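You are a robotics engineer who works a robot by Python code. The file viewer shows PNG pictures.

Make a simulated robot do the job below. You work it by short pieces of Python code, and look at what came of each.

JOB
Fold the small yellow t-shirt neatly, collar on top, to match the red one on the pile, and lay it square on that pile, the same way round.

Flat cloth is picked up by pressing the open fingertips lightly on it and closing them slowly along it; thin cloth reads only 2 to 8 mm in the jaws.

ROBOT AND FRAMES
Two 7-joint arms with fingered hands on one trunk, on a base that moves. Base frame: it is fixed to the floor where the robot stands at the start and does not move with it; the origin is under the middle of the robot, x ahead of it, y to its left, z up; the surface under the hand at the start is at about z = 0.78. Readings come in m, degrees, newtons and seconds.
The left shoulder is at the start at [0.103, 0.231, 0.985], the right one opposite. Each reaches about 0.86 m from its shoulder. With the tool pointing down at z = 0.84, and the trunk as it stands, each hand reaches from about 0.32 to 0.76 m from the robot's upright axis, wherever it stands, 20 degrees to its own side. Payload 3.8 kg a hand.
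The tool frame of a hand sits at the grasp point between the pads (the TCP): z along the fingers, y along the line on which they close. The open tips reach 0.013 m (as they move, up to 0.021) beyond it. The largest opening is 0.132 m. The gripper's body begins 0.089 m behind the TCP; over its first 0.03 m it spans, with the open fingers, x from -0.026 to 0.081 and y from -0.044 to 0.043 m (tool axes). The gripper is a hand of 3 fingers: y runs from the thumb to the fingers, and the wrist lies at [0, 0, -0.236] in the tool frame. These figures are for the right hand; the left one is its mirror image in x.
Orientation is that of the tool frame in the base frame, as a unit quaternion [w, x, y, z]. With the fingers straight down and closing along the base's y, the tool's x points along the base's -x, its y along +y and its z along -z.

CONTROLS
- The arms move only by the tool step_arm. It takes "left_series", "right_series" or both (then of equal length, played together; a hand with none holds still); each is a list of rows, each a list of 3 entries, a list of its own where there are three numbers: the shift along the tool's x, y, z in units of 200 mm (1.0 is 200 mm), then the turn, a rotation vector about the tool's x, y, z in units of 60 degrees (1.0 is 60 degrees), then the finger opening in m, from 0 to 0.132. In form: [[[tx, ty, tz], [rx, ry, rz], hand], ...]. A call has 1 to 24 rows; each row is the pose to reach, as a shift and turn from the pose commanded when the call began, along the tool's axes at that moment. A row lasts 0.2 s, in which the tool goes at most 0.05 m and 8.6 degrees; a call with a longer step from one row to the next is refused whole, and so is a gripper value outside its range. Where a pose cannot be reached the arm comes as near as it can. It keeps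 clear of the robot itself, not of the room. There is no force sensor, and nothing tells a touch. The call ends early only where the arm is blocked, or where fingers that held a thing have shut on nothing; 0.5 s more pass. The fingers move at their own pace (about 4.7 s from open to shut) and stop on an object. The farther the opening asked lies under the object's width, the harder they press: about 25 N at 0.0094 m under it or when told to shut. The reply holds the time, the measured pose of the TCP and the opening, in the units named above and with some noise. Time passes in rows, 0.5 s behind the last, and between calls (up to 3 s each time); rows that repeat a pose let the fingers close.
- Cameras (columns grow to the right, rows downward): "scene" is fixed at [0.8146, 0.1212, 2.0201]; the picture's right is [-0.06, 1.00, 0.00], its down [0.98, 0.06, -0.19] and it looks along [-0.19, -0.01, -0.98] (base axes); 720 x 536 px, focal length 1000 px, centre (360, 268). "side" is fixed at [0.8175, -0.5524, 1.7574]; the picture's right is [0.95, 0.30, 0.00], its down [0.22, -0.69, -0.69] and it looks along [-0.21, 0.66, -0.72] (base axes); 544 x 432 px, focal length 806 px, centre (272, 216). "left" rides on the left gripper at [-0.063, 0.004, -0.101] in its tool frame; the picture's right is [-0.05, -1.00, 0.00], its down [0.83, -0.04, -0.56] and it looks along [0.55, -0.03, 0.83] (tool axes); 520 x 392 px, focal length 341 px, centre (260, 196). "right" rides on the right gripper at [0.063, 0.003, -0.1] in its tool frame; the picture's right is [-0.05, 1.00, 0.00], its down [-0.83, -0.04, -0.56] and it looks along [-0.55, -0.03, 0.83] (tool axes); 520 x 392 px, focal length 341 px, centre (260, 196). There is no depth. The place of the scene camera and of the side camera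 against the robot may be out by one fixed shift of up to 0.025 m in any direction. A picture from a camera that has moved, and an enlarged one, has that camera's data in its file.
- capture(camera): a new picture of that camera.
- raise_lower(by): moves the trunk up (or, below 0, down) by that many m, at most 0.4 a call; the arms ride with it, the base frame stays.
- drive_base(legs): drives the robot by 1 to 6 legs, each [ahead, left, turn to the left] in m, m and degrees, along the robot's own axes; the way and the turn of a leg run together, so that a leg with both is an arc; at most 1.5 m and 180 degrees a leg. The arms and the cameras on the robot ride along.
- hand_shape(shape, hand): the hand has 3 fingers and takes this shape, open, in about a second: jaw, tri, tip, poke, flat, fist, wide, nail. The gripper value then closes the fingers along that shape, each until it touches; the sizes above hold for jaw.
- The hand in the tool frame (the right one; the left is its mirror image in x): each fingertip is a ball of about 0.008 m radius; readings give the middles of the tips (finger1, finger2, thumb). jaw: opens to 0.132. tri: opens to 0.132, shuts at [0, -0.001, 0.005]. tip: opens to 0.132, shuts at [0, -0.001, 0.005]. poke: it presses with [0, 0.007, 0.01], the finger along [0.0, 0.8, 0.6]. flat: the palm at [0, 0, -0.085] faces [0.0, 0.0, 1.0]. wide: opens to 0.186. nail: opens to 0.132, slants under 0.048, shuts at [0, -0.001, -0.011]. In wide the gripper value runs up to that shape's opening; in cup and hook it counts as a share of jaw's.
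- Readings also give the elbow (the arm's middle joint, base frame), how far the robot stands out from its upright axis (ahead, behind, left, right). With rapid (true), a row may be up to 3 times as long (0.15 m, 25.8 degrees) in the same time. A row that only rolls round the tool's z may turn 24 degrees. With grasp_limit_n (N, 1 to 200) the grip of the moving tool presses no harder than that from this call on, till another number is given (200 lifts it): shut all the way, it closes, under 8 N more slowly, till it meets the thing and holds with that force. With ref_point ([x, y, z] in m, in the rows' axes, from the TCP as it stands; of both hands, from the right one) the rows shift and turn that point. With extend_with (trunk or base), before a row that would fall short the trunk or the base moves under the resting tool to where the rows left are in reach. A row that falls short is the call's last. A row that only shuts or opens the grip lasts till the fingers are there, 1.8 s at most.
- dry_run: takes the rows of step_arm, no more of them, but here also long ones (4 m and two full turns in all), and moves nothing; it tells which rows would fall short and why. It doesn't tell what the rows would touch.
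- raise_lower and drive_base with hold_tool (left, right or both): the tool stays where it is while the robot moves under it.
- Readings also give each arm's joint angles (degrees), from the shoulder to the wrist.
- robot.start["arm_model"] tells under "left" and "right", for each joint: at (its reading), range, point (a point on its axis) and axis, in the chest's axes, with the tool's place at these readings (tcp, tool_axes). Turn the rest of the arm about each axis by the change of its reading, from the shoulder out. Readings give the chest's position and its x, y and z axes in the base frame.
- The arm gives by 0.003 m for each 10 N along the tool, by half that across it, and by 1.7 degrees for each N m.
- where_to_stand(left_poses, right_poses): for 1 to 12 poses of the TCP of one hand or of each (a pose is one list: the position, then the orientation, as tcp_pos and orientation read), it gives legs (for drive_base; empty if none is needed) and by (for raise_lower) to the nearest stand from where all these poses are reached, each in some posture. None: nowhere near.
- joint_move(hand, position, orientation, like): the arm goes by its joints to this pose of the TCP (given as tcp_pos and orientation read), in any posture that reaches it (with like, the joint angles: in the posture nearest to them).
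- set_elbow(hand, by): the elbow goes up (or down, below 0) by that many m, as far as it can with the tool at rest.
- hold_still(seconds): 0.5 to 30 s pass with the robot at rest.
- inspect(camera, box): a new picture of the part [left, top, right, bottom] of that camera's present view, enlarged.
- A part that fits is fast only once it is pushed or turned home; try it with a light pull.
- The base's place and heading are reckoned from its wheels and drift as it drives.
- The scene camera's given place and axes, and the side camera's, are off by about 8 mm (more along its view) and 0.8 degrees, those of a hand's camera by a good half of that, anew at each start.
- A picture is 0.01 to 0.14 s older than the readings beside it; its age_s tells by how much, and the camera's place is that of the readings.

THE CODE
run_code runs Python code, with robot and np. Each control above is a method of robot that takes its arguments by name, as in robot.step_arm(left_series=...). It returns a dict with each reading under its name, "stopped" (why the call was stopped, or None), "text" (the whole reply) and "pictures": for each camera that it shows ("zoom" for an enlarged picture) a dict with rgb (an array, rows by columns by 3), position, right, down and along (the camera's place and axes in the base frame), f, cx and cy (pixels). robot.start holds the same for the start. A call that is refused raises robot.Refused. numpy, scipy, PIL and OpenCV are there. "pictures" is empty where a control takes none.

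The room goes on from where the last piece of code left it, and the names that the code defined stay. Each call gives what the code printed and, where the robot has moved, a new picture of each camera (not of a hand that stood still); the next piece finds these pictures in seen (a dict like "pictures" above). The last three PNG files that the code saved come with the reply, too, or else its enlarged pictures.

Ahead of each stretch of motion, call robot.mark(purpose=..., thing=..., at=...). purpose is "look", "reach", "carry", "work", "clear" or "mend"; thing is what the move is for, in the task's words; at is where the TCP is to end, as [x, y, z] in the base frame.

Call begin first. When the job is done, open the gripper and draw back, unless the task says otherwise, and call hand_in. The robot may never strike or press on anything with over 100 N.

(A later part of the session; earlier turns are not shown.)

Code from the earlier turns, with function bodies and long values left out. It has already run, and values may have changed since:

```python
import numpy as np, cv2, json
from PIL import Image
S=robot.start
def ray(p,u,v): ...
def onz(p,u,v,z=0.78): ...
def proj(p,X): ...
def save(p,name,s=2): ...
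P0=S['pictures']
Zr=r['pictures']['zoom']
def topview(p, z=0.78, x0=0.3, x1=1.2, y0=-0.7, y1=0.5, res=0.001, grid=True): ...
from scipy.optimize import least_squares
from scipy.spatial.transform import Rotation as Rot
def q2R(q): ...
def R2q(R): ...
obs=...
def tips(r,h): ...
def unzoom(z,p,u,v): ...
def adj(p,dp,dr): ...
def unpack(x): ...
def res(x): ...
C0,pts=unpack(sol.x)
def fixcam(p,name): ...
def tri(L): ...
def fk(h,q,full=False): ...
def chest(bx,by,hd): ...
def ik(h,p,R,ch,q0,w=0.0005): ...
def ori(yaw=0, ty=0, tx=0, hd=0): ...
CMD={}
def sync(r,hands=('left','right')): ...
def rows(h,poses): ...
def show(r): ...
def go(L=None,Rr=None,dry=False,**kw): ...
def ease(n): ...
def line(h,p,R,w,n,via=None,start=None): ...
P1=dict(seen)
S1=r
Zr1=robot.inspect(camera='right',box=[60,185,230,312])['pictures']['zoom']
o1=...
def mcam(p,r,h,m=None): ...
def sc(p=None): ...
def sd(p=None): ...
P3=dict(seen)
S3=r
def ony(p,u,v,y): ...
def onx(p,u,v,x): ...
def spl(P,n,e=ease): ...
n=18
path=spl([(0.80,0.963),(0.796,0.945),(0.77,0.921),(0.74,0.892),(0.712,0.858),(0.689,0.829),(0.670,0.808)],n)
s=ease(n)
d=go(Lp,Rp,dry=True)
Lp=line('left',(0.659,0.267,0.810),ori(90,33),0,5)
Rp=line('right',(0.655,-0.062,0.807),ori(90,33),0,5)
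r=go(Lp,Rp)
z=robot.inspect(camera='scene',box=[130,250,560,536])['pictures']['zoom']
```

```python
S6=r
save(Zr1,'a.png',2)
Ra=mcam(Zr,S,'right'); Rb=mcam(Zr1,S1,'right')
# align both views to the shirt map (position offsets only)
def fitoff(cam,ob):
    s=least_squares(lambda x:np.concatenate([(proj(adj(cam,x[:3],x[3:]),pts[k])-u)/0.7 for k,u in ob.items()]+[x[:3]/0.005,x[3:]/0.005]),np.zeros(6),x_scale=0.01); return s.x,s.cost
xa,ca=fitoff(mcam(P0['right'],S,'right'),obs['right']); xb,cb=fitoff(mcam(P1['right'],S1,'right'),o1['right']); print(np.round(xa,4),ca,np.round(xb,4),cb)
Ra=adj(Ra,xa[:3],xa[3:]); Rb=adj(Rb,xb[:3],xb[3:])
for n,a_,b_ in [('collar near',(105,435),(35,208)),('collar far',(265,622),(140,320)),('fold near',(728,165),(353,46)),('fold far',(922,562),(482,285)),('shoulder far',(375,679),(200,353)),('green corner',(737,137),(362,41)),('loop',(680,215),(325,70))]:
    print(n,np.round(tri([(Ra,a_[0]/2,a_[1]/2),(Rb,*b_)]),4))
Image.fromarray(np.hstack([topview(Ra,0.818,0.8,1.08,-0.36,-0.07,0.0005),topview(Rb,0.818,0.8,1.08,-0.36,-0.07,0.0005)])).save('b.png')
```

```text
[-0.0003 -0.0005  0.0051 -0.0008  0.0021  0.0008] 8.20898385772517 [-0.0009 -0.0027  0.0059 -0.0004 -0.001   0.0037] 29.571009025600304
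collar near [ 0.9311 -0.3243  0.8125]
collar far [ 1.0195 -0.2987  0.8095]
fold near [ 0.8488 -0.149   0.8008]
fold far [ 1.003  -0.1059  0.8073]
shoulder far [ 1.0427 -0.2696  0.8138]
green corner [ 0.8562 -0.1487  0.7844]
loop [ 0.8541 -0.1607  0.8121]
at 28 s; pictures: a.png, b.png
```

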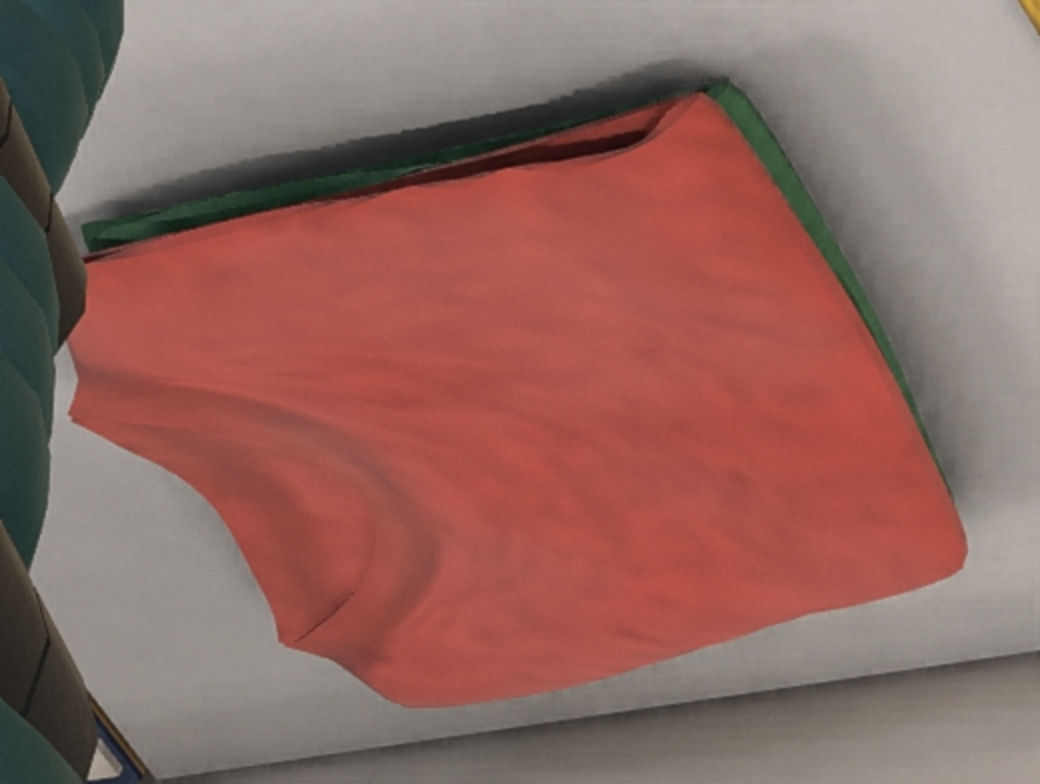

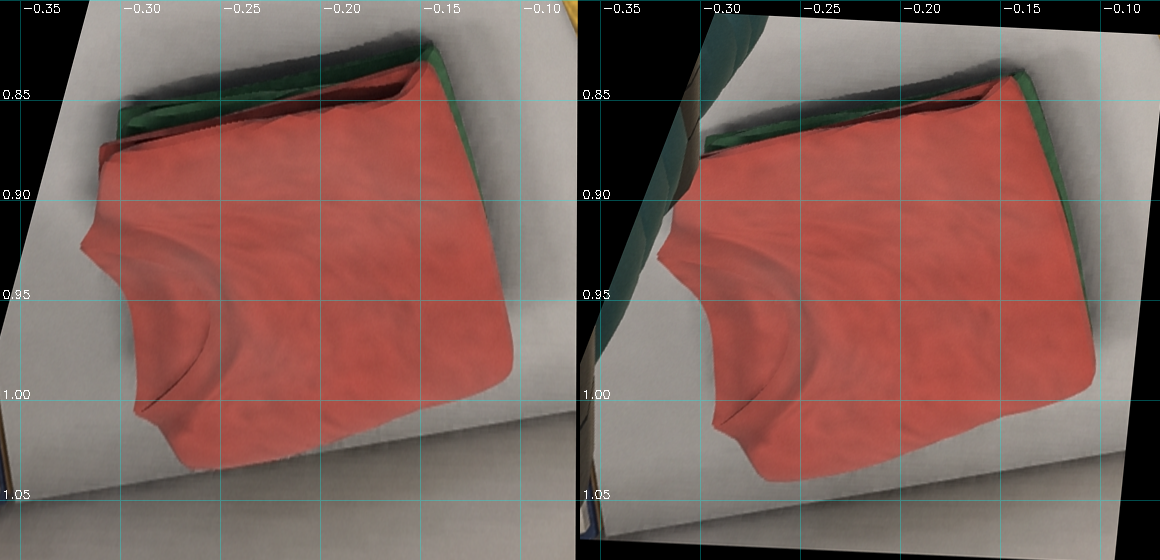

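```python
robot.mark(purpose='clear',thing='yellow t-shirt',at=[0.625,-0.062,0.865])
def rel(x,y,z):
    out=[]
    for dx,dz,w,t in [(0,0.0005,0.008,33),(-0.001,0.001,0.014,33),(-0.002,0.002,0.020,33),(-0.004,0.003,0.026,33),(-0.007,0.005,0.032,33),(-0.012,0.010,0.037,32),(-0.019,0.020,0.042,30),(-0.025,0.034,0.047,27),(-0.029,0.048,0.052,24),(-0.030,0.058,0.056,22)]:
        out.append(((x+dx,y,z+dz),ori(90,t),w))
    return out
Lp=rel(0.659,0.267,0.810); Rp=rel(0.655,-0.062,0.807)
d=go(Lp,Rp,dry=True)
if 'every row is in reach' in d['text']: r=go(Lp,Rp)
z=robot.inspect(camera='scene',box=[130,250,560,536])['pictures']['zoom']
Image.fromarray(topview(sc(z),0.792,0.60,0.88,-0.17,0.35,0.0004)).save('a.png')
```

```text
every row is in reach
left fingertips at the last pose, as now bent (base frame): [[0.625, 0.279, 0.863], [0.626, 0.255, 0.863], [0.636, 0.267, 0.869]]
right fingertips at the last pose, as now bent (base frame): [[0.62, -0.073, 0.858], [0.619, -0.049, 0.859], [0.631, -0.061, 0.866]]
t 30.0 stopped None base [0.1376, 0.0859, -0.1] chest [0.1949, 0.0868, 0.9673]
left [0.6291, 0.2677, 0.8678] err [ 0.1  0.7 -0.2] ang [-0.1 -0.3 -0. ] w 0.0546 [[-0.0116, 0.035, 0.006], [0.0119, 0.036, 0.0063], [0.0006, -0.0373, 0.0042]] [140.5, 82.7, -84.5, 128.9, -89.1, 82.5, 77.6]
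right [0.6257, -0.0611, 0.8645] err [ 0.7  0.9 -0.5] ang [-0. -0.  0.] w 0.0552 [[0.0125, 0.0364, 0.0053], [-0.0115, 0.0358, 0.0055], [-0.0004, -0.0372, 0.0036]] [137.6, 76.0, -80.2, 128.0, 89.9, -85.3, -97.0]
at 30 s; pictures: scene, right, left, side, a.png
```

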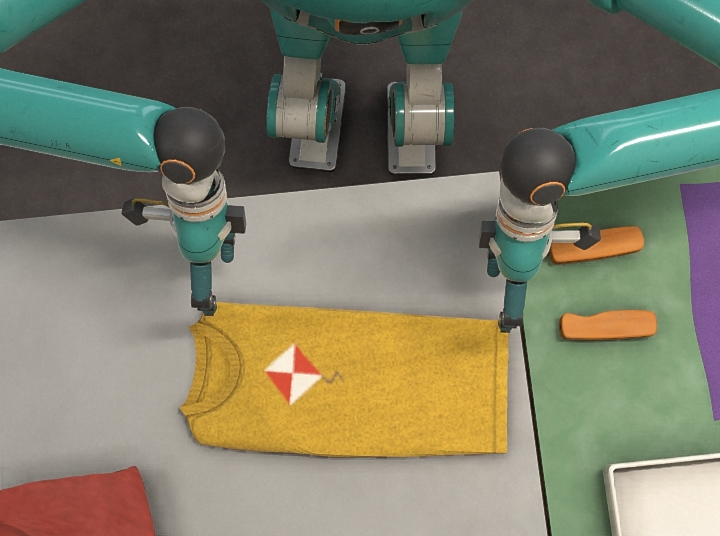

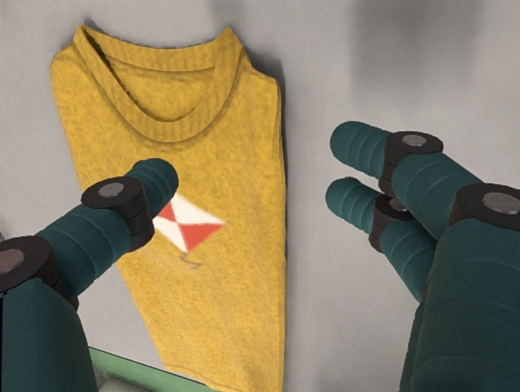

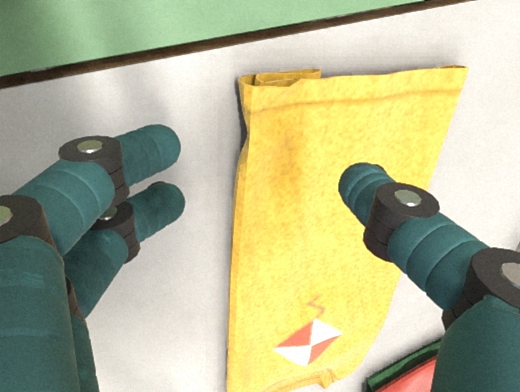

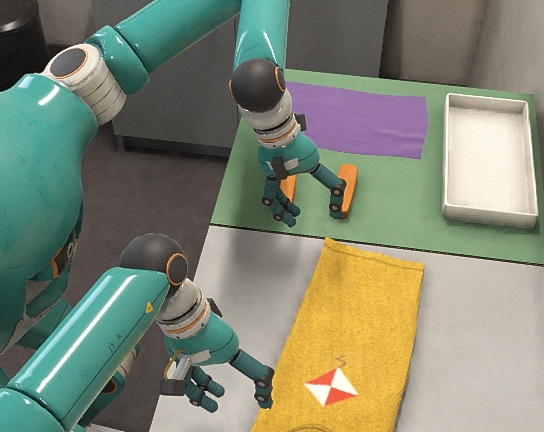

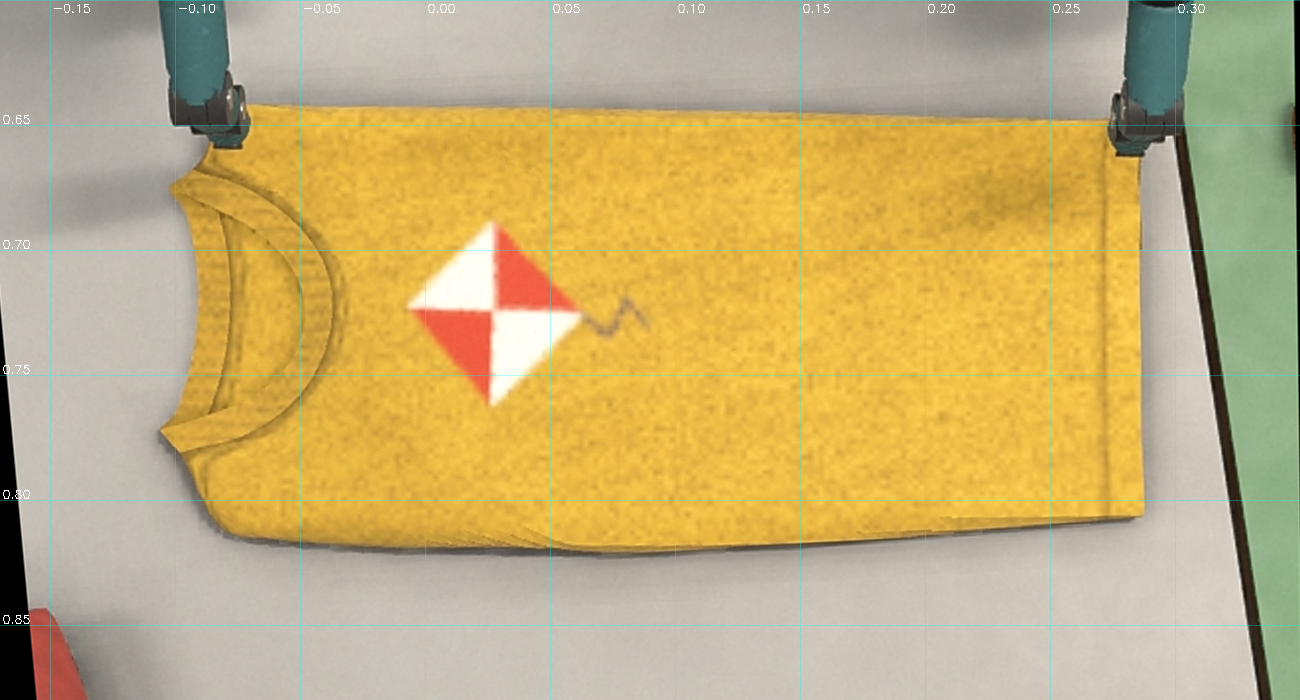

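```python
P7=dict(seen); S7=r
Ra0=adj(mcam(P0['right'],S,'right'),xa[:3],xa[3:]); Rb0=adj(mcam(P1['right'],S1,'right'),xb[:3],xb[3:])
print('far edge',np.round(onz(Ra0,428/3,1050/3,0.781),3),np.round(onz(Ra0,1295/3,943/3,0.781),3),np.round(onz(Rb0,83,312,0.781),3),np.round(onz(Rb0,437,262,0.781),3))
print('near edge',np.round(onz(Ra0,0,95,0.781),3),np.round(onz(Ra0,990/3,70/3,0.781),3))
PC=np.array([0.926,-0.122]); HD=14.5; U=np.array([-np.sin(np.radians(HD)),np.cos(np.radians(HD))]); V=np.array([U[1],-U[0]])
def pile(u,v,h): # u from the collar tips toward the fold, v toward the wall, h over the red shirt
    xy=PC+U*(u-0.195)+V*v; return np.array([xy[0],xy[1],0.812+h])
def segd(a,b,c,d):
    t=np.linspace(0,1,12)[:,None]; return np.min(np.linalg.norm((a+(b-a)*t)[:,None]-(c+(d-c)*t)[None],axis=2))
def caps(h,P,p,R):
    sg=1 if h=='right' else -1; T=lambda v:np.array(p)+R@np.array([v[0]*sg,v[1],v[2]])
    return [(P[1],P[3],0.05),(P[3],P[5],0.042),(P[5],T([0,0,-0.11]),0.036),(T([0.02,0,-0.11]),T([0.066,0,-0.105]),0.016),(T([-0.035,0,-0.13]),T([-0.035,0,-0.1]),0.012)]
def evalp(base,far,poses,q0):
    near='left' if far=='right' else 'right'; q=dict(q0)
    for pf,pn,tf,tn,tx,hd in poses:
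        out=[];cp={}
        for h,p,t in((far,pf,tf),(near,pn,tn)):
            R=ori(0 if h=='right' else 180,t,tx,hd); q[h],e,er,P=ik(h,p,R,chest(*base),q[h]); cp[h]=caps(h,P,p,R); out.append('%s %s e%.0f/%.0f'%(h[0],np.round(q[h]).astype(int).tolist(),e*1000,er))
        print('  ',*out,'clear %.3f'%min(segd(a,b,c,d)-r1-r2 for a,b,r1 in cp['left'] for c,d,r2 in cp['right']))
    return q
q7={h:np.array(S7[h+'_joint angles']) for h in('left','right')}
G=[((0.797,0.098,0.80),(0.667,0.098,0.80),5,15,0,0),((0.797,-0.05,1.02),(0.667,-0.05,1.02),10,20,0,0)]
PL=[(pile(u,0.065,h),pile(u,-0.065,h),10,20,tx,HD) for u,h,tx in[(-0.04,0.2,-15),(0.08,0.13,-20),(0.175,0.025,-28)]]
for far in('right','left'):
    print('FAR',far); q=evalp((0.1376,0.086,0),far,G,q7)
    for base in[(0.36,-0.15,0),(0.36,-0.25,0),(0.36,-0.30,10),(0.38,-0.2,-10)]:
        print(' base',base); evalp(base,far,PL,q)
```

```text
far edge [ 1.107 -0.382  0.781] [1.015 0.201 0.781] [ 1.115 -0.385  0.781] [1.012 0.265 0.781]
near edge [ 0.561 -0.428  0.781] [ 0.502 -0.023  0.781]
FAR right
   r [133, 28, -83, 49, 97, -88, -40] e0/0 l [163, 41, -123, 104, -69, 53, 171] e0/0 clear 0.020
   r [149, 46, -79, 48, 99, -105, -54] e0/0 l [169, 22, -99, 60, -61, 88, 159] e0/0 clear 0.002
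 base (0.36, -0.15, 0)
   r [149, 44, -86, 45, 91, -105, -76] e0/0 l [166, 9, -99, 40, -61, 81, 171] e0/0 clear -0.056
   r [146, 35, -87, 56, 90, -103, -57] e0/0 l [169, 37, -113, 85, -52, 57, 171] e15/9 clear -0.022
   r [141, 17, -92, 52, 85, -100, -46] e0/0 l [169, 53, -131, 113, -58, 26, 171] e17/13 clear -0.012
 base (0.36, -0.25, 0)
   r [152, 25, -87, 23, 91, -105, -79] e0/0 l [169, 29, -105, 66, -56, 74, 171] e5/3 clear -0.064
   r [149, 8, -89, 19, 90, -103, -68] e0/0 l [169, 56, -113, 101, -60, 57, 171] e12/8 clear -0.040
   r [142, -9, -92, 11, 83, -97, -61] e11/4 l [169, 75, -133, 123, -72, 33, 171] e13/9 clear -0.021
 base (0.36, -0.3, 10)
   r [150, 40, -86, 44, 92, -108, -63] e0/0 l [167, 27, -97, 67, -62, 74, 170] e0/0 clear -0.022
   r [147, 22, -88, 36, 90, -106, -55] e0/0 l [169, 50, -112, 100, -62, 53, 171] e4/3 clear -0.003
   r [140, -4, -92, 11, 82, -100, -57] e9/3 l [169, 65, -133, 120, -73, 27, 171] e4/3 clear -0.008
 base (0.38, -0.2, -10)
   r [153, 14, -90, 11, 95, -103, -89] e2/1 l [169, 32, -108, 65, -54, 79, 171] e17/9 clear -0.056
   r [152, 3, -91, 19, 94, -101, -72] e0/0 l [169, 62, -113, 103, -58, 61, 171] e23/16 clear -0.056
   r [145, -15, -92, 11, 86, -96, -64] e8/3 l [169, 87, -131, 128, -74, 40, 171] e23/16 clear -0.030
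FAR left
   l [134, 32, -87, 54, -80, 86, 140] e0/0 r [134, 44, -83, 101, 88, -84, -3] e0/0 clear 0.020
   l [156, 6, -84, 11, -77, 95, 129] e28/9 r [149, 67, -71, 100, 102, -102, -23] e0/0 clear 0.011
 base (0.36, -0.15, 0)
   l [154, 6, -85, 11, -71, 82, 146] e29/10 r [147, 73, -75, 100, 94, -105, -50] e0/0 clear 0.022
   l [146, 35, -86, 56, -70, 77, 160] e0/0 r [146, 56, -79, 107, 90, -104, -28] e0/0 clear 0.022
   l [134, 59, -88, 90, -78, 57, 168] e0/0 r [141, 34, -87, 104, 83, -104, -13] e0/0 clear 0.022
 base (0.36, -0.25, 0)
   l [153, 13, -85, 11, -71, 91, 139] e9/3 r [150, 58, -76, 94, 94, -105, -40] e0/0 clear 0.022
   l [144, 51, -85, 70, -71, 77, 158] e0/0 r [149, 39, -80, 93, 91, -104, -25] e0/0 clear 0.022
   l [130, 72, -86, 94, -74, 58, 156] e0/0 r [145, 17, -88, 82, 85, -103, -17] e0/0 clear 0.022
 base (0.36, -0.3, 10)
   l [154, 8, -84, 11, -68, 87, 135] e18/6 r [150, 64, -76, 99, 96, -109, -32] e0/0 clear 0.022
   l [144, 39, -85, 57, -67, 78, 146] e0/0 r [148, 43, -81, 95, 92, -107, -18] e0/0 clear 0.022
   l [130, 60, -85, 82, -69, 61, 144] e0/0 r [143, 21, -89, 82, 86, -106, -12] e0/0 clear 0.022
 base (0.38, -0.2, -10)
   l [153, 14, -86, 3, -73, 98, 140] e4/1 r [150, 54, -75, 92, 94, -102, -47] e0/0 clear 0.022
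   l [147, 22, -146, 3, -10, 106, 129] e54/17 r [150, 36, -79, 95, 91, -101, -29] e0/0 clear 0.019
   l [132, 33, -146, 3, 0, 107, 113] e92/29 r [147, 14, -87, 87, 85, -100, -18] e0/0 clear -0.024
at 30 s; pictures: none, as the robot has not moved
```

```python
print('chest block',np.round(tri([(sc(P7['scene']),366,30),(sd(P7['side']),66,255)]),3),'base',S7['robot x, y, heading'])
PL=[(pile(u,0.065,h),pile(u,-0.065,h),10,20,tx,HD) for u,h,tx in[(-0.02,0.21,-25),(-0.04,0.165,-25),(0.08,0.13,-25),(0.175,0.025,-30),(0.22,0.11,-20)]]
q=evalp((0.1376,0.086,0),'left',[G[0],((0.785,0.0,1.0),(0.655,0.0,1.0),10,20,-15,0)],q7)
for base in[(0.37,-0.17,0),(0.38,-0.21,0),(0.38,-0.21,5)]:
    print(' base',base); evalp(base,'left',PL,q)
save(robot.inspect(camera='side',box=[0,60,260,400])['pictures']['zoom'],'a.png',2)
save({'rgb':P3['left']['rgb'][240:392,240:420]},'b.png',5)
```

```text
chest block [0.303 0.096 0.847] base [0.1376, 0.0859, -0.1]
   l [134, 32, -87, 54, -80, 86, 140] e0/0 r [134, 44, -83, 101, 88, -84, -3] e0/0 clear 0.020
   l [150, 21, -78, 29, -72, 93, 135] e0/0 r [153, 53, -78, 97, 99, -110, -17] e0/0 clear 0.022
 base (0.37, -0.17, 0)
   l [154, 10, -86, 11, -63, 84, 144] e5/2 r [153, 65, -80, 102, 91, -110, -44] e0/0 clear 0.022
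   l [150, 8, -87, 11, -64, 80, 144] e4/1 r [149, 69, -82, 108, 88, -106, -42] e0/0 clear 0.022
   l [147, 44, -90, 69, -67, 69, 163] e0/0 r [149, 51, -82, 106, 91, -106, -25] e0/0 clear 0.022
   l [136, 64, -93, 95, -75, 51, 166] e0/0 r [144, 30, -89, 101, 85, -104, -12] e0/0 clear 0.022
   l [146, 65, -92, 89, -69, 71, 161] e0/0 r [150, 30, -79, 93, 92, -105, -15] e0/0 clear 0.022
 base (0.38, -0.21, 0)
   l [150, 25, -77, 35, -72, 84, 153] e0/0 r [154, 59, -80, 100, 93, -111, -39] e0/0 clear 0.022
   l [147, 24, -78, 39, -74, 79, 156] e0/0 r [150, 63, -81, 107, 90, -107, -37] e0/0 clear 0.022
   l [140, 50, -79, 77, -75, 74, 166] e0/0 r [150, 44, -82, 102, 92, -107, -22] e0/0 clear 0.022
   l [126, 70, -80, 100, -79, 58, 165] e0/0 r [145, 23, -89, 94, 86, -105, -11] e0/0 clear 0.022
   l [137, 71, -79, 93, -74, 78, 161] e0/0 r [151, 23, -79, 86, 93, -105, -15] e0/0 clear 0.022
 base (0.38, -0.21, 5)
   l [154, 9, -83, 11, -63, 86, 141] e3/1 r [154, 65, -79, 105, 94, -113, -37] e0/0 clear 0.022
   l [151, 6, -85, 11, -63, 82, 141] e1/0 r [150, 70, -81, 112, 91, -109, -35] e0/0 clear 0.022
   l [146, 43, -88, 69, -67, 69, 160] e0/0 r [150, 50, -82, 107, 93, -109, -19] e0/0 clear 0.022
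   l [135, 62, -91, 94, -73, 53, 161] e0/0 r [144, 29, -89, 99, 87, -106, -7] e0/0 clear 0.022
   l [145, 63, -90, 88, -68, 72, 156] e0/0 r [150, 29, -80, 92, 94, -107, -11] e0/0 clear 0.022
at 30 s; pictures: a.png, b.png
```

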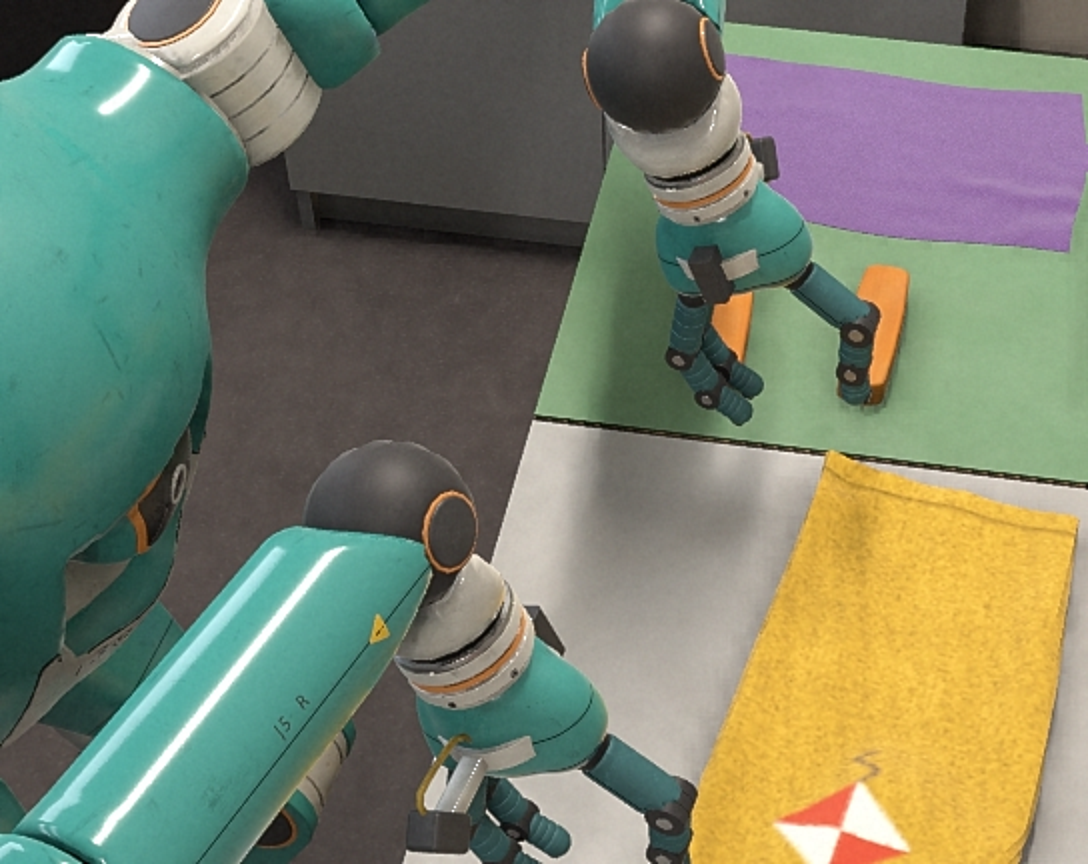

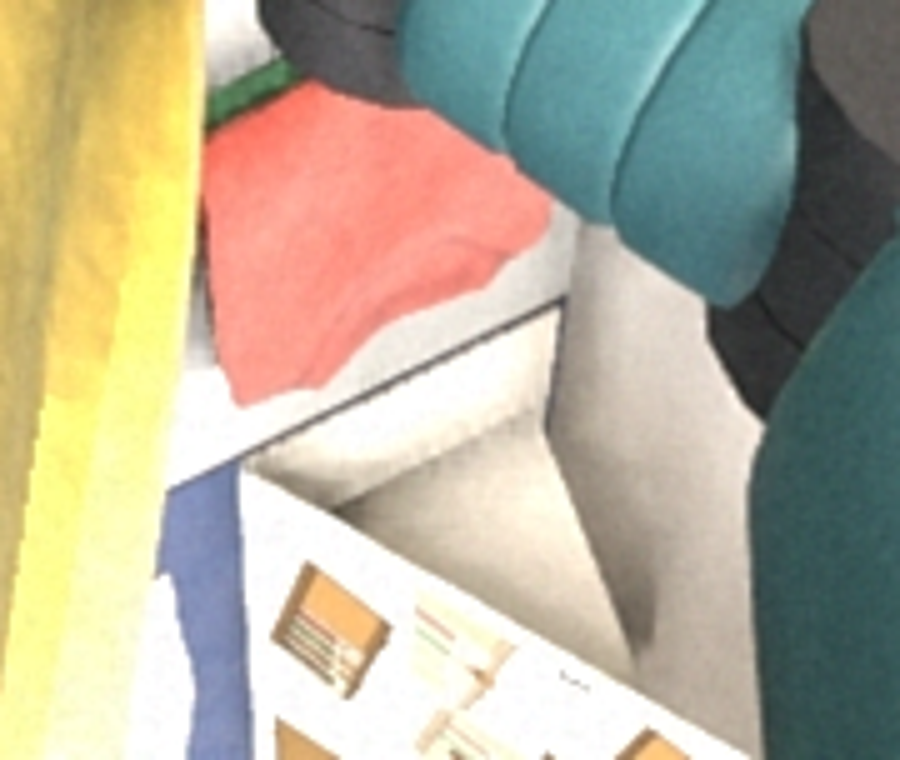

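```python
zz=robot.inspect(camera='side',box=[0,170,150,370])['pictures']['zoom']; A=sd(zz)
im=np.ascontiguousarray(np.asarray(zz['rgb']).astype(np.uint8)); im=cv2.resize(im,None,fx=2,fy=2,interpolation=cv2.INTER_CUBIC)
bx,by=S7['robot x, y, heading'][:2]
for dx in (0.0,0.05,0.10,0.15,0.20):
    for z_ in (0.70,0.78,0.85,0.92):
        u=proj(A,(bx+dx,by,z_))*2; cv2.circle(im,(int(u[0]),int(u[1])),3,(255,0,0),-1); cv2.putText(im,'%.2f,%.2f'%(dx,z_),(int(u[0])+4,int(u[1])),0,0.42,(255,255,0),1)
Image.fromarray(im).save('a.png')
Lc=mcam(P3['left'],S3,'left')
c0=tri([(Ra0,295/3,873/3),(Lc,240+243/5,240+465/5)]); print('board corner',np.round(c0,3))
def plane(p,a,b): 
    o,d1=ray(p,*a); _,d2=ray(p,*b); return np.cross(d1,d2)
dl=np.cross(plane(Ra0,(295/3,873/3),(272/3,1110/3)),plane(Lc,(240+243/5,240+465/5),(240+750/5,240+755/5))); print('edge dir',np.round(dl/np.linalg.norm(dl),2))
lp=[list(a)+R2q(ori(180,tf,tx,hd)) for a,b,tf,tn,tx,hd in PL]; rp=[list(b)+R2q(ori(0,tn,tx,hd)) for a,b,tf,tn,tx,hd in PL]
print(robot.where_to_stand(left_poses=[[float(v) for v in p] for p in lp],right_poses=[[float(v) for v in p] for p in rp])['text'])
```

```text
board corner [ 0.912 -0.413  0.787]
edge dir [-0.47 -0.11 -0.87]
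legs: [[0.3, -0.225, 0.0], [0.0, 0.0, -15.0]]
by: 0.1
at 30 s; pictures: scene, side, a.png
```

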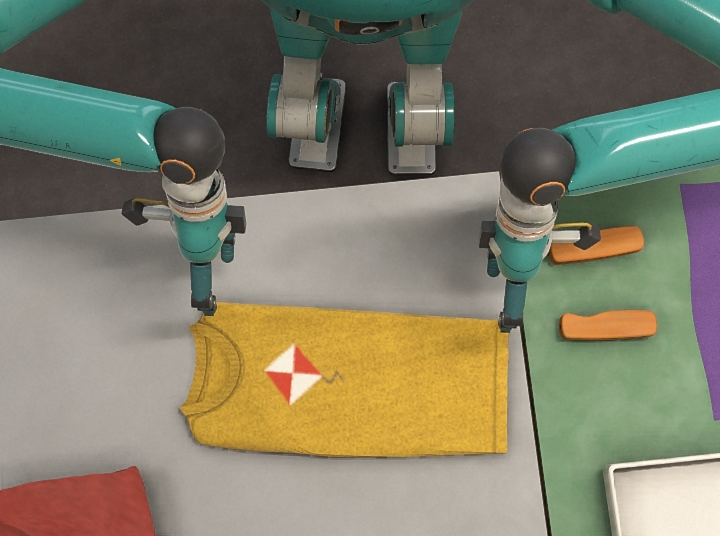

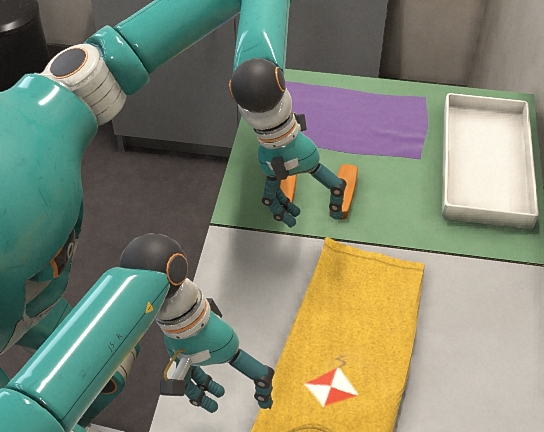

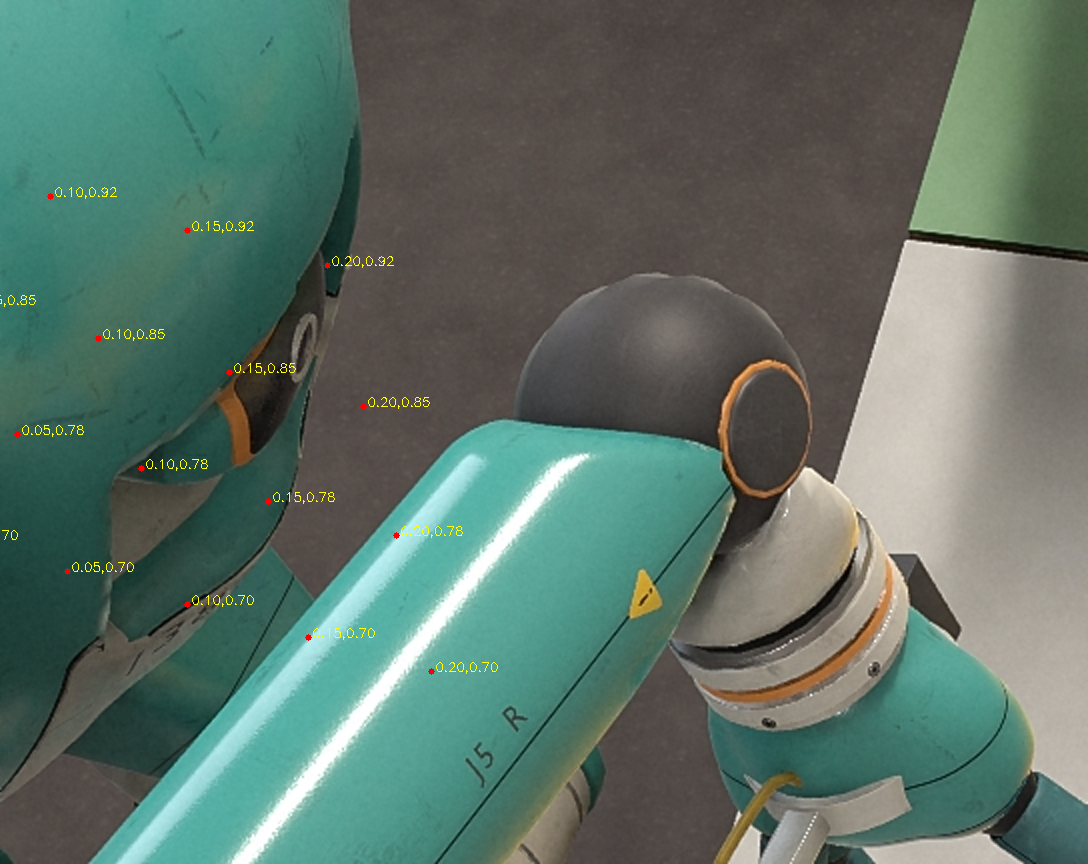

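```python
n=15
Lp=line('left',(0.800,0.098,0.85),ori(180,3,-1.5),0.055,n,via=(0.79,0.25,0.89)); Rp=line('right',(0.663,0.100,0.85),ori(0,11,3),0.055,n,via=(0.635,0.02,0.885))
def check(Lp,Rp,r,ch=None):
    ch=ch or (np.array(r['chest position']),np.array(r['chest axes']).T); q={h:np.array(r[h+'_joint angles']) for h in('left','right')}; out=[]
    for a,b in zip(Lp,Rp):
        cp={}; ee=0
        for h,(p,R,w) in(('left',a),('right',b)):
            q[h],e,er,P=ik(h,p,R,ch,q[h]); cp[h]=caps(h,P,p,R); ee=max(ee,e)
        out.append((round(min(segd(a_,b_,c,d)-r1-r2 for a_,b_,r1 in cp['left'] for c,d,r2 in cp['right']),3),round(ee,3)))
    print([(float(a),float(b)) for a,b in out]); print({h:np.round(v) for h,v in q.items()})
try:
    check(Lp,Rp,S7); d=go(Lp,Rp,dry=True)
except Exception as e: print(e)
def steps(h,P):
    p,R,_=CMD[h]; m=[0,0]
    for a,B,w in P:
        m=[max(m[0],np.linalg.norm(np.array(a)-p)),max(m[1],np.degrees(Rot.from_matrix(B@R.T).magnitude()))]; p,R=np.array(a),B
    return np.round(m,3)
print(steps('left',Lp),steps('right',Rp))
```

```text
[(0.228, 0.0), (0.218, 0.0), (0.206, 0.0), (0.193, 0.0), (0.176, 0.0), (0.159, 0.0), (0.144, 0.0), (0.13, 0.0), (0.116, 0.0), (0.102, 0.0), (0.083, 0.0), (0.058, 0.0), (0.039, 0.0), (0.027, 0.0), (0.023, 0.0)]
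{'left': array([138.,  30., -87.,  45., -74.,  91., 134.]), 'right': array([140.,  46., -83.,  97.,  98., -84.,  -8.])}
every row is in reach
left fingertips at the last pose, as now bent (base frame): [[0.788, 0.062, 0.844], [0.812, 0.062, 0.845], [0.8, 0.135, 0.845]]
right fingertips at the last pose, as now bent (base frame): [[0.652, 0.137, 0.845], [0.676, 0.137, 0.85], [0.664, 0.064, 0.844]]
[0.021 8.108] [0.015 8.066]
at 30 s; pictures: scene, side
```

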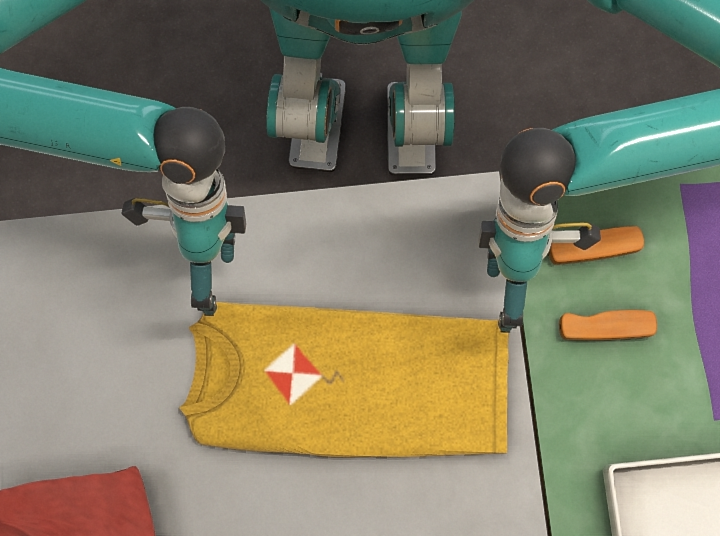

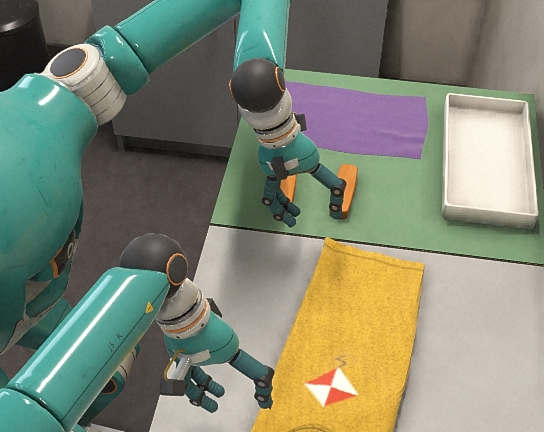

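```python
robot.mark(purpose='reach',thing='yellow t-shirt (both edges at the middle)',at=[0.663,0.10,0.85])
r=go(Lp,Rp); S8=r
```

```text
t 33.5 stopped None base [0.1376, 0.0859, -0.1] chest [0.1949, 0.087, 0.9663]
left [0.7996, 0.098, 0.8499] err [-0.4  0.  -0.1] ang [ 0.1  0.2 -0. ] w 0.0549 [[-0.0116, 0.035, 0.006], [0.0119, 0.036, 0.0063], [0.0006, -0.0373, 0.0042]] [137.9, 29.9, -86.4, 43.9, -75.3, 92.1, 133.9]
right [0.6635, 0.101, 0.8499] err [ 0.5  1.  -0.1] ang [ 0.1 -0.  -0. ] w 0.0552 [[0.0125, 0.0364, 0.0053], [-0.0115, 0.0358, 0.0055], [-0.0004, -0.0372, 0.0036]] [139.9, 45.8, -83.2, 96.9, 98.3, -83.6, -8.2]
at 34 s; pictures: scene, right, left, side
```

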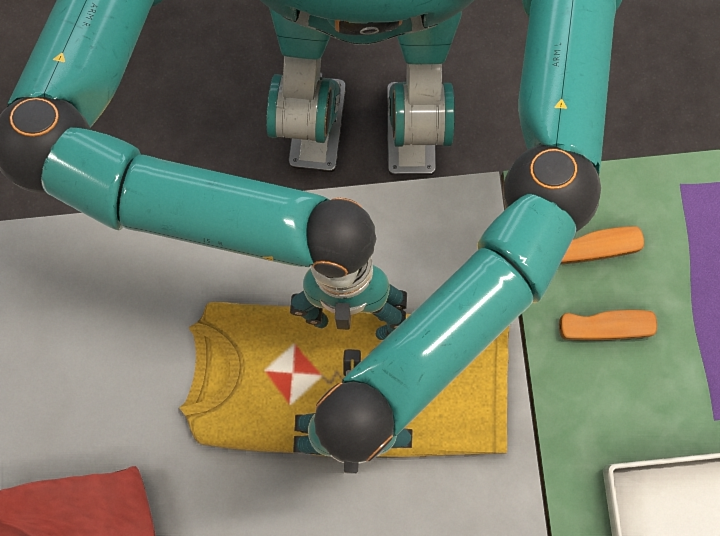

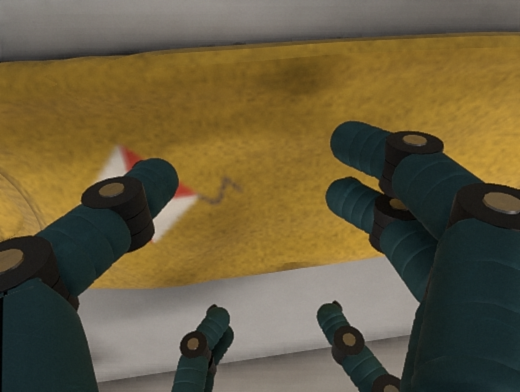

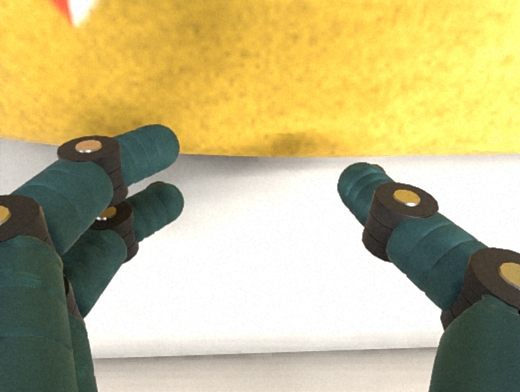

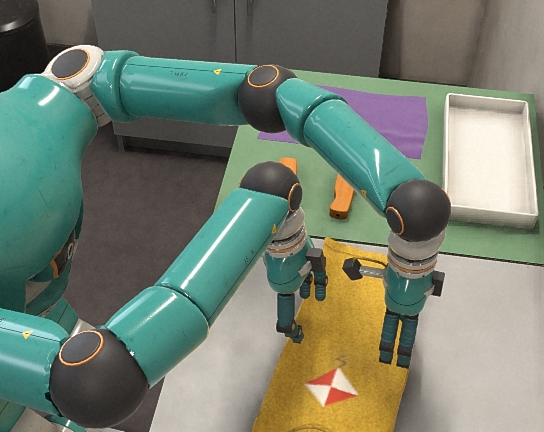

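```python
P8=dict(seen)
ims=[topview(mcam(P8['right'],S8,'right'),0.789,0.62,0.86,-0.03,0.2,0.0005),topview(mcam(P8['left'],S8,'left'),0.792,0.62,0.86,-0.03,0.2,0.0005),topview(sc(P7['scene']),0.792,0.62,0.86,-0.03,0.2,0.0005)]
Image.fromarray(np.hstack(ims)).save('a.png')
Rc=mcam(P8['right'],S8,'right'); print([np.round(proj(Rc,t),1) for t in tips(S8,'left')])
```

```text
[array([203.5, 331. ]), array([207.9, 347.5]), array([318.9, 330. ])]
at 34 s; pictures: a.png
```

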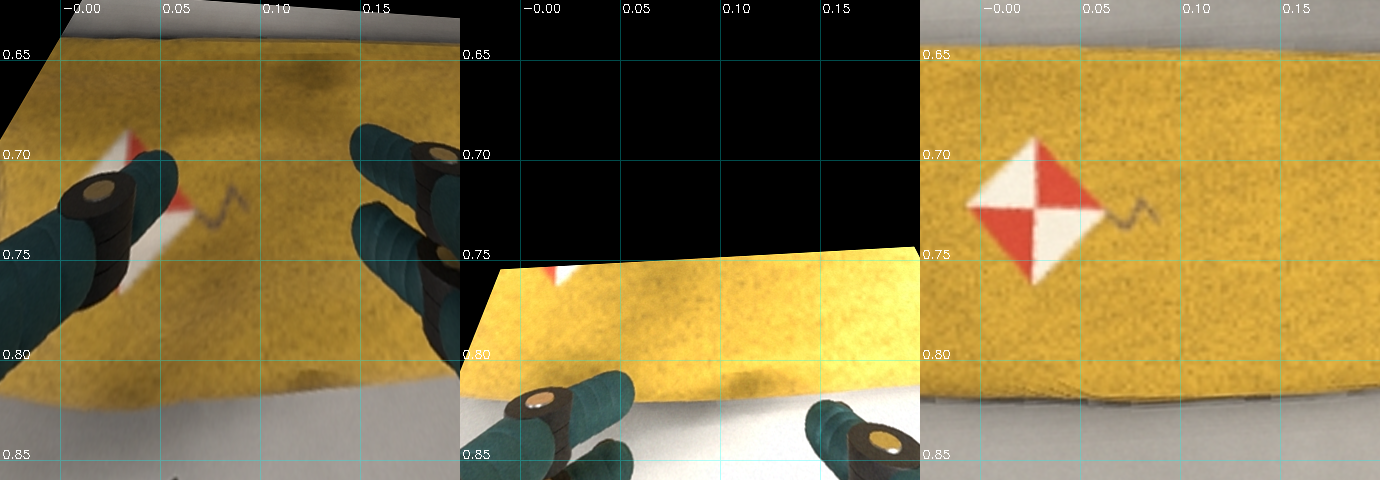

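```python
robot.mark(purpose='reach',thing='yellow t-shirt (both edges at the middle)',at=[0.661,0.103,0.794])
Lp=line('left',(0.798,0.094,0.7975),ori(180,3,-1.5),0.055,7); Rp=line('right',(0.661,0.103,0.794),ori(0,11,3),0.055,7)
r=go(Lp,Rp)
```

```text
t 35.4 stopped None base [0.1376, 0.0859, -0.1] chest [0.1946, 0.087, 0.9664]
left [0.7984, 0.0946, 0.7992] err [0.4 0.6 1.7] ang [ 0.   0.1 -0. ] w 0.0546 [[-0.0113, 0.0358, 0.005], [0.0117, 0.0354, 0.0068], [0.0006, -0.0373, 0.0042]] [133.6, 30.5, -87.3, 48.5, -77.0, 86.9, 136.5]
right [0.6611, 0.1043, 0.7957] err [0.1 1.3 1.7] ang [ 0.1 -0.1 -0. ] w 0.0552 [[0.0125, 0.0364, 0.0053], [-0.0115, 0.0358, 0.0055], [-0.0004, -0.0372, 0.0036]] [134.9, 44.5, -85.2, 99.5, 92.6, -79.7, -5.1]
at 35 s; pictures: scene, right, left, side
```

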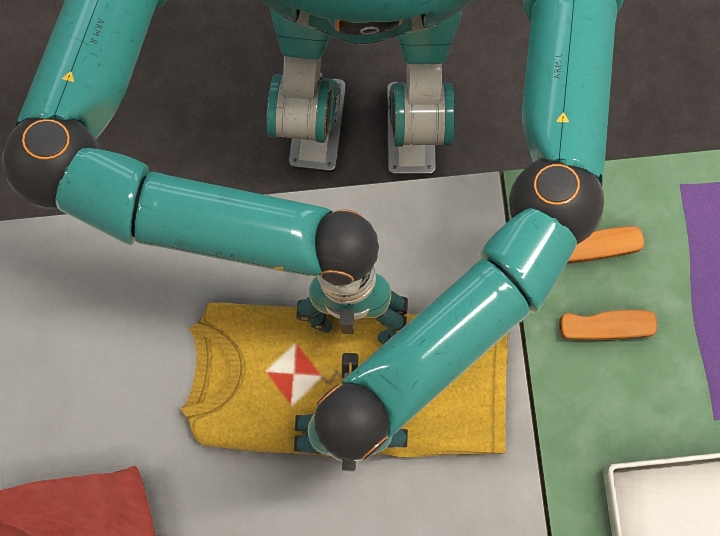

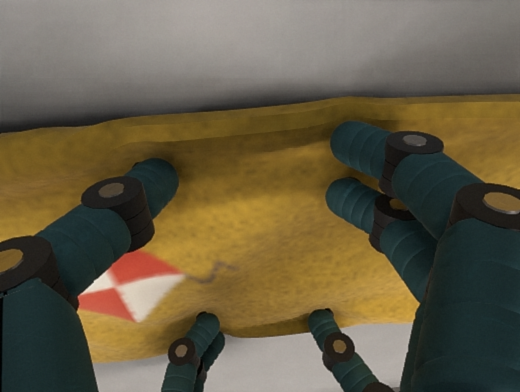

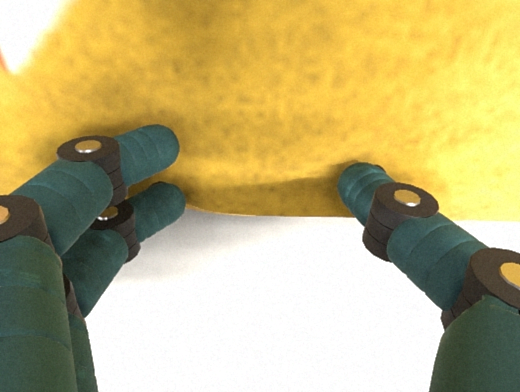

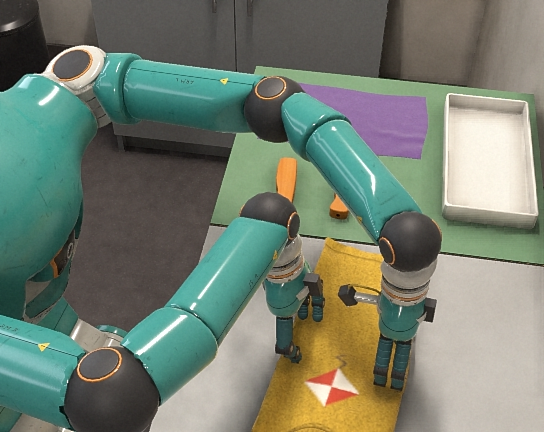

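```python
robot.mark(purpose='reach',thing='yellow t-shirt (pinch the middle)',at=[0.661,0.103,0.793])
ws=list(np.linspace(0.055,0,14)[1:])+[0]
Lp=[((0.798,0.094,0.7965),ori(180,3,-1.5),w) for w in ws]; Rp=[((0.661,0.103,0.793),ori(0,11,3),w) for w in ws]
r=go(Lp,Rp)
save(robot.inspect(camera='right',box=[110,60,410,392])['pictures']['zoom'],'a.png',2)
```

```text
t 40.1 stopped None base [0.1376, 0.0859, -0.1] chest [0.1947, 0.087, 0.9664]
left [0.7979, 0.0942, 0.7973] err [-0.1  0.2  0.8] ang [0.  0.3 0.1] w 0.0115 [[-0.0119, 0.01, 0.0029], [0.0119, 0.0092, 0.0034], [0.0003, -0.0088, 0.0008]] [133.5, 30.5, -87.3, 48.6, -77.0, 86.9, 136.6]
right [0.661, 0.1042, 0.794] err [0.  1.2 1. ] ang [ 0.2 -0.1  0.1] w 0.0136 [[0.0114, 0.0106, 0.0026], [-0.0127, 0.0099, 0.0029], [0.0004, -0.0103, 0.0017]] [134.7, 44.5, -85.2, 99.6, 92.5, -79.5, -5.1]
at 40 s; pictures: scene, right, left, side, a.png
```

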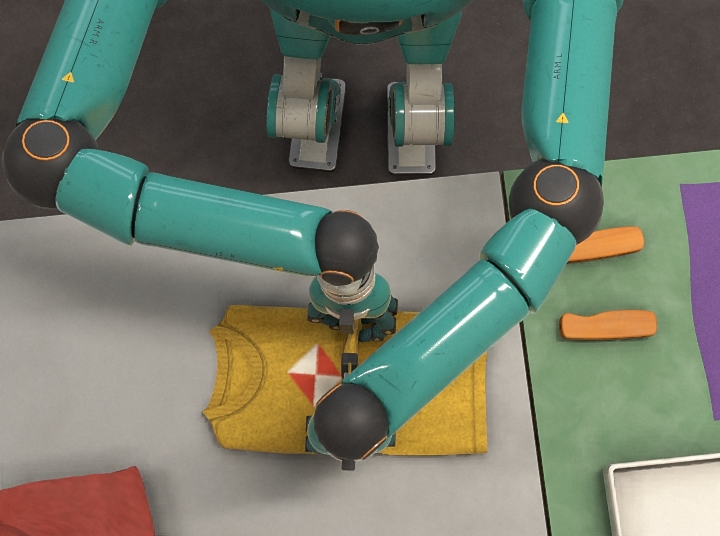

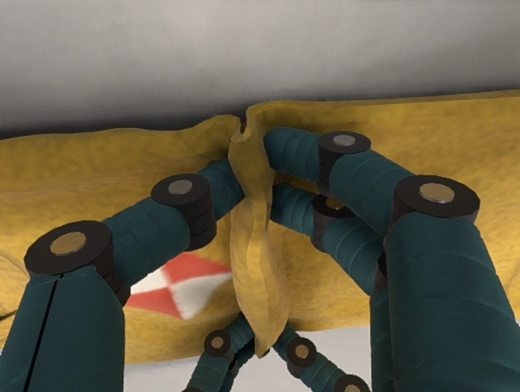

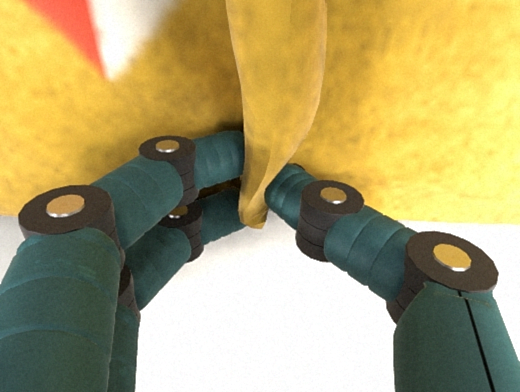

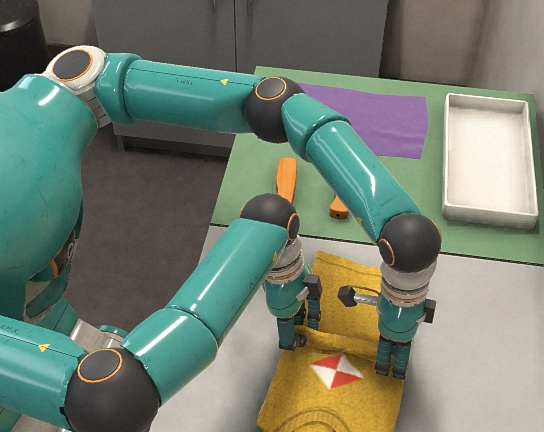

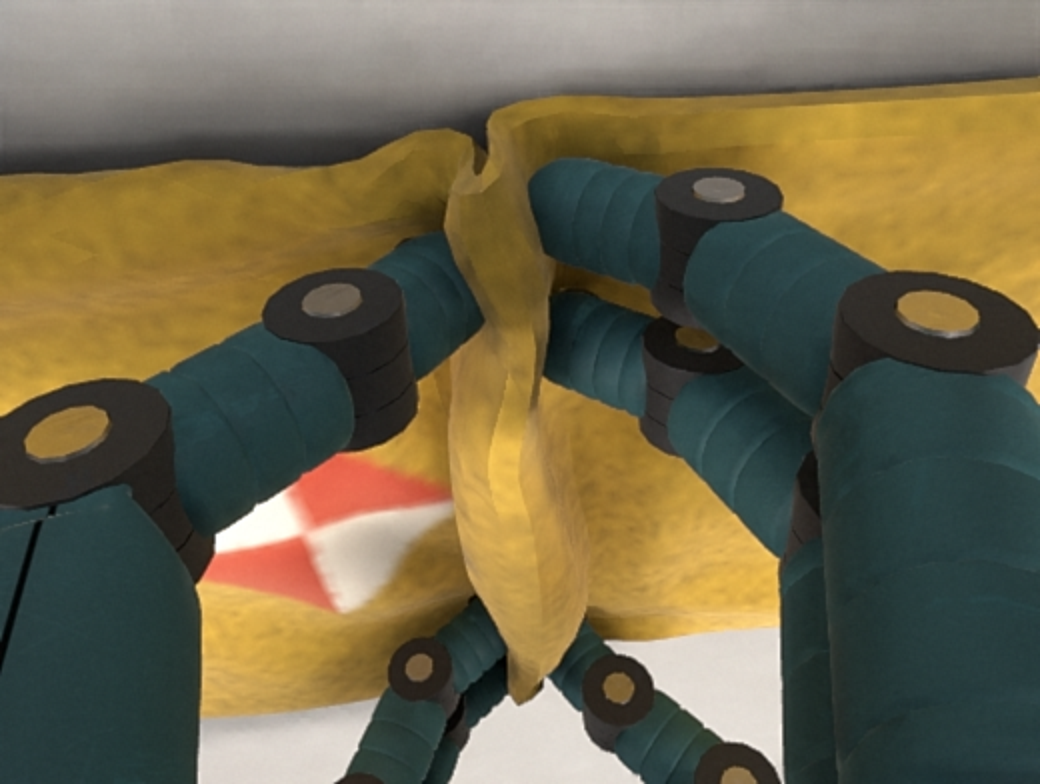

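```python
n=16
path=spl([(0,0,0),(0,-0.035,0.055),(-0.002,-0.062,0.13),(-0.018,-0.075,0.195),(-0.06,-0.08,0.225)],n); s=np.clip(ease(n),0,1)
Lp=[(np.array((0.798,0.094,0.7965))+d_,ori(180,3+7*k,-1.5-13.5*k),0) for d_,k in zip(path,s)]
Rp=[(np.array((0.661,0.103,0.793))+d_,ori(0,11+7*k,3-16*k),0) for d_,k in zip(path,s)]
check(Lp,Rp,r); d=go(Lp,Rp,dry=True)
if 'every row is in reach' in d['text']:
    robot.mark(purpose='work',thing='yellow t-shirt (fold in half by lifting the middle)',at=[0.601,0.023,1.018])
    r=go(Lp,Rp); S9=r
```

```text
[(0.022, 0.0), (0.022, 0.0), (0.022, 0.0), (0.023, 0.0), (0.023, 0.0), (0.023, 0.0), (0.023, 0.0), (0.023, 0.0), (0.023, 0.0), (0.021, 0.0), (0.022, 0.0), (0.024, 0.0), (0.025, 0.0), (0.025, 0.0), (0.025, 0.0), (0.025, 0.0)]
{'left': array([152.,  33., -78.,  52., -70.,  92., 148.]), 'right': array([ 159.,   51.,  -79.,  100.,  109., -109.,  -10.])}
every row is in reach
left fingertips at the last pose, as now bent (base frame): [[0.727, 0.003, 1.019], [0.75, 0.005, 1.023], [0.738, 0.023, 1.018]]
right fingertips at the last pose, as now bent (base frame): [[0.591, 0.033, 1.009], [0.614, 0.033, 1.017], [0.602, 0.013, 1.018]]
t 43.8 stopped None base [0.1376, 0.0859, -0.1] chest [0.1947, 0.0868, 0.9677]
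left [0.7379, 0.0142, 1.021] err [-0.1  0.2 -0.5] ang [-0.1  0.  -0.2] w 0.0099 [[-0.0122, 0.0099, 0.0036], [0.0118, 0.0101, 0.0044], [-0.0003, -0.0074, 0.0014]] [151.4, 33.0, -77.2, 53.0, -69.9, 92.1, 148.4]
right [0.6021, 0.0234, 1.0179] err [ 1.1  0.4 -0.1] ang [0.2 0.3 0. ] w 0.0124 [[0.0128, 0.0102, 0.0029], [-0.0127, 0.0099, 0.0029], [0.0004, -0.0103, 0.0017]] [159.5, 51.5, -79.6, 100.1, 108.7, -108.4, -10.5]
at 44 s; pictures: scene, right, left, side
```

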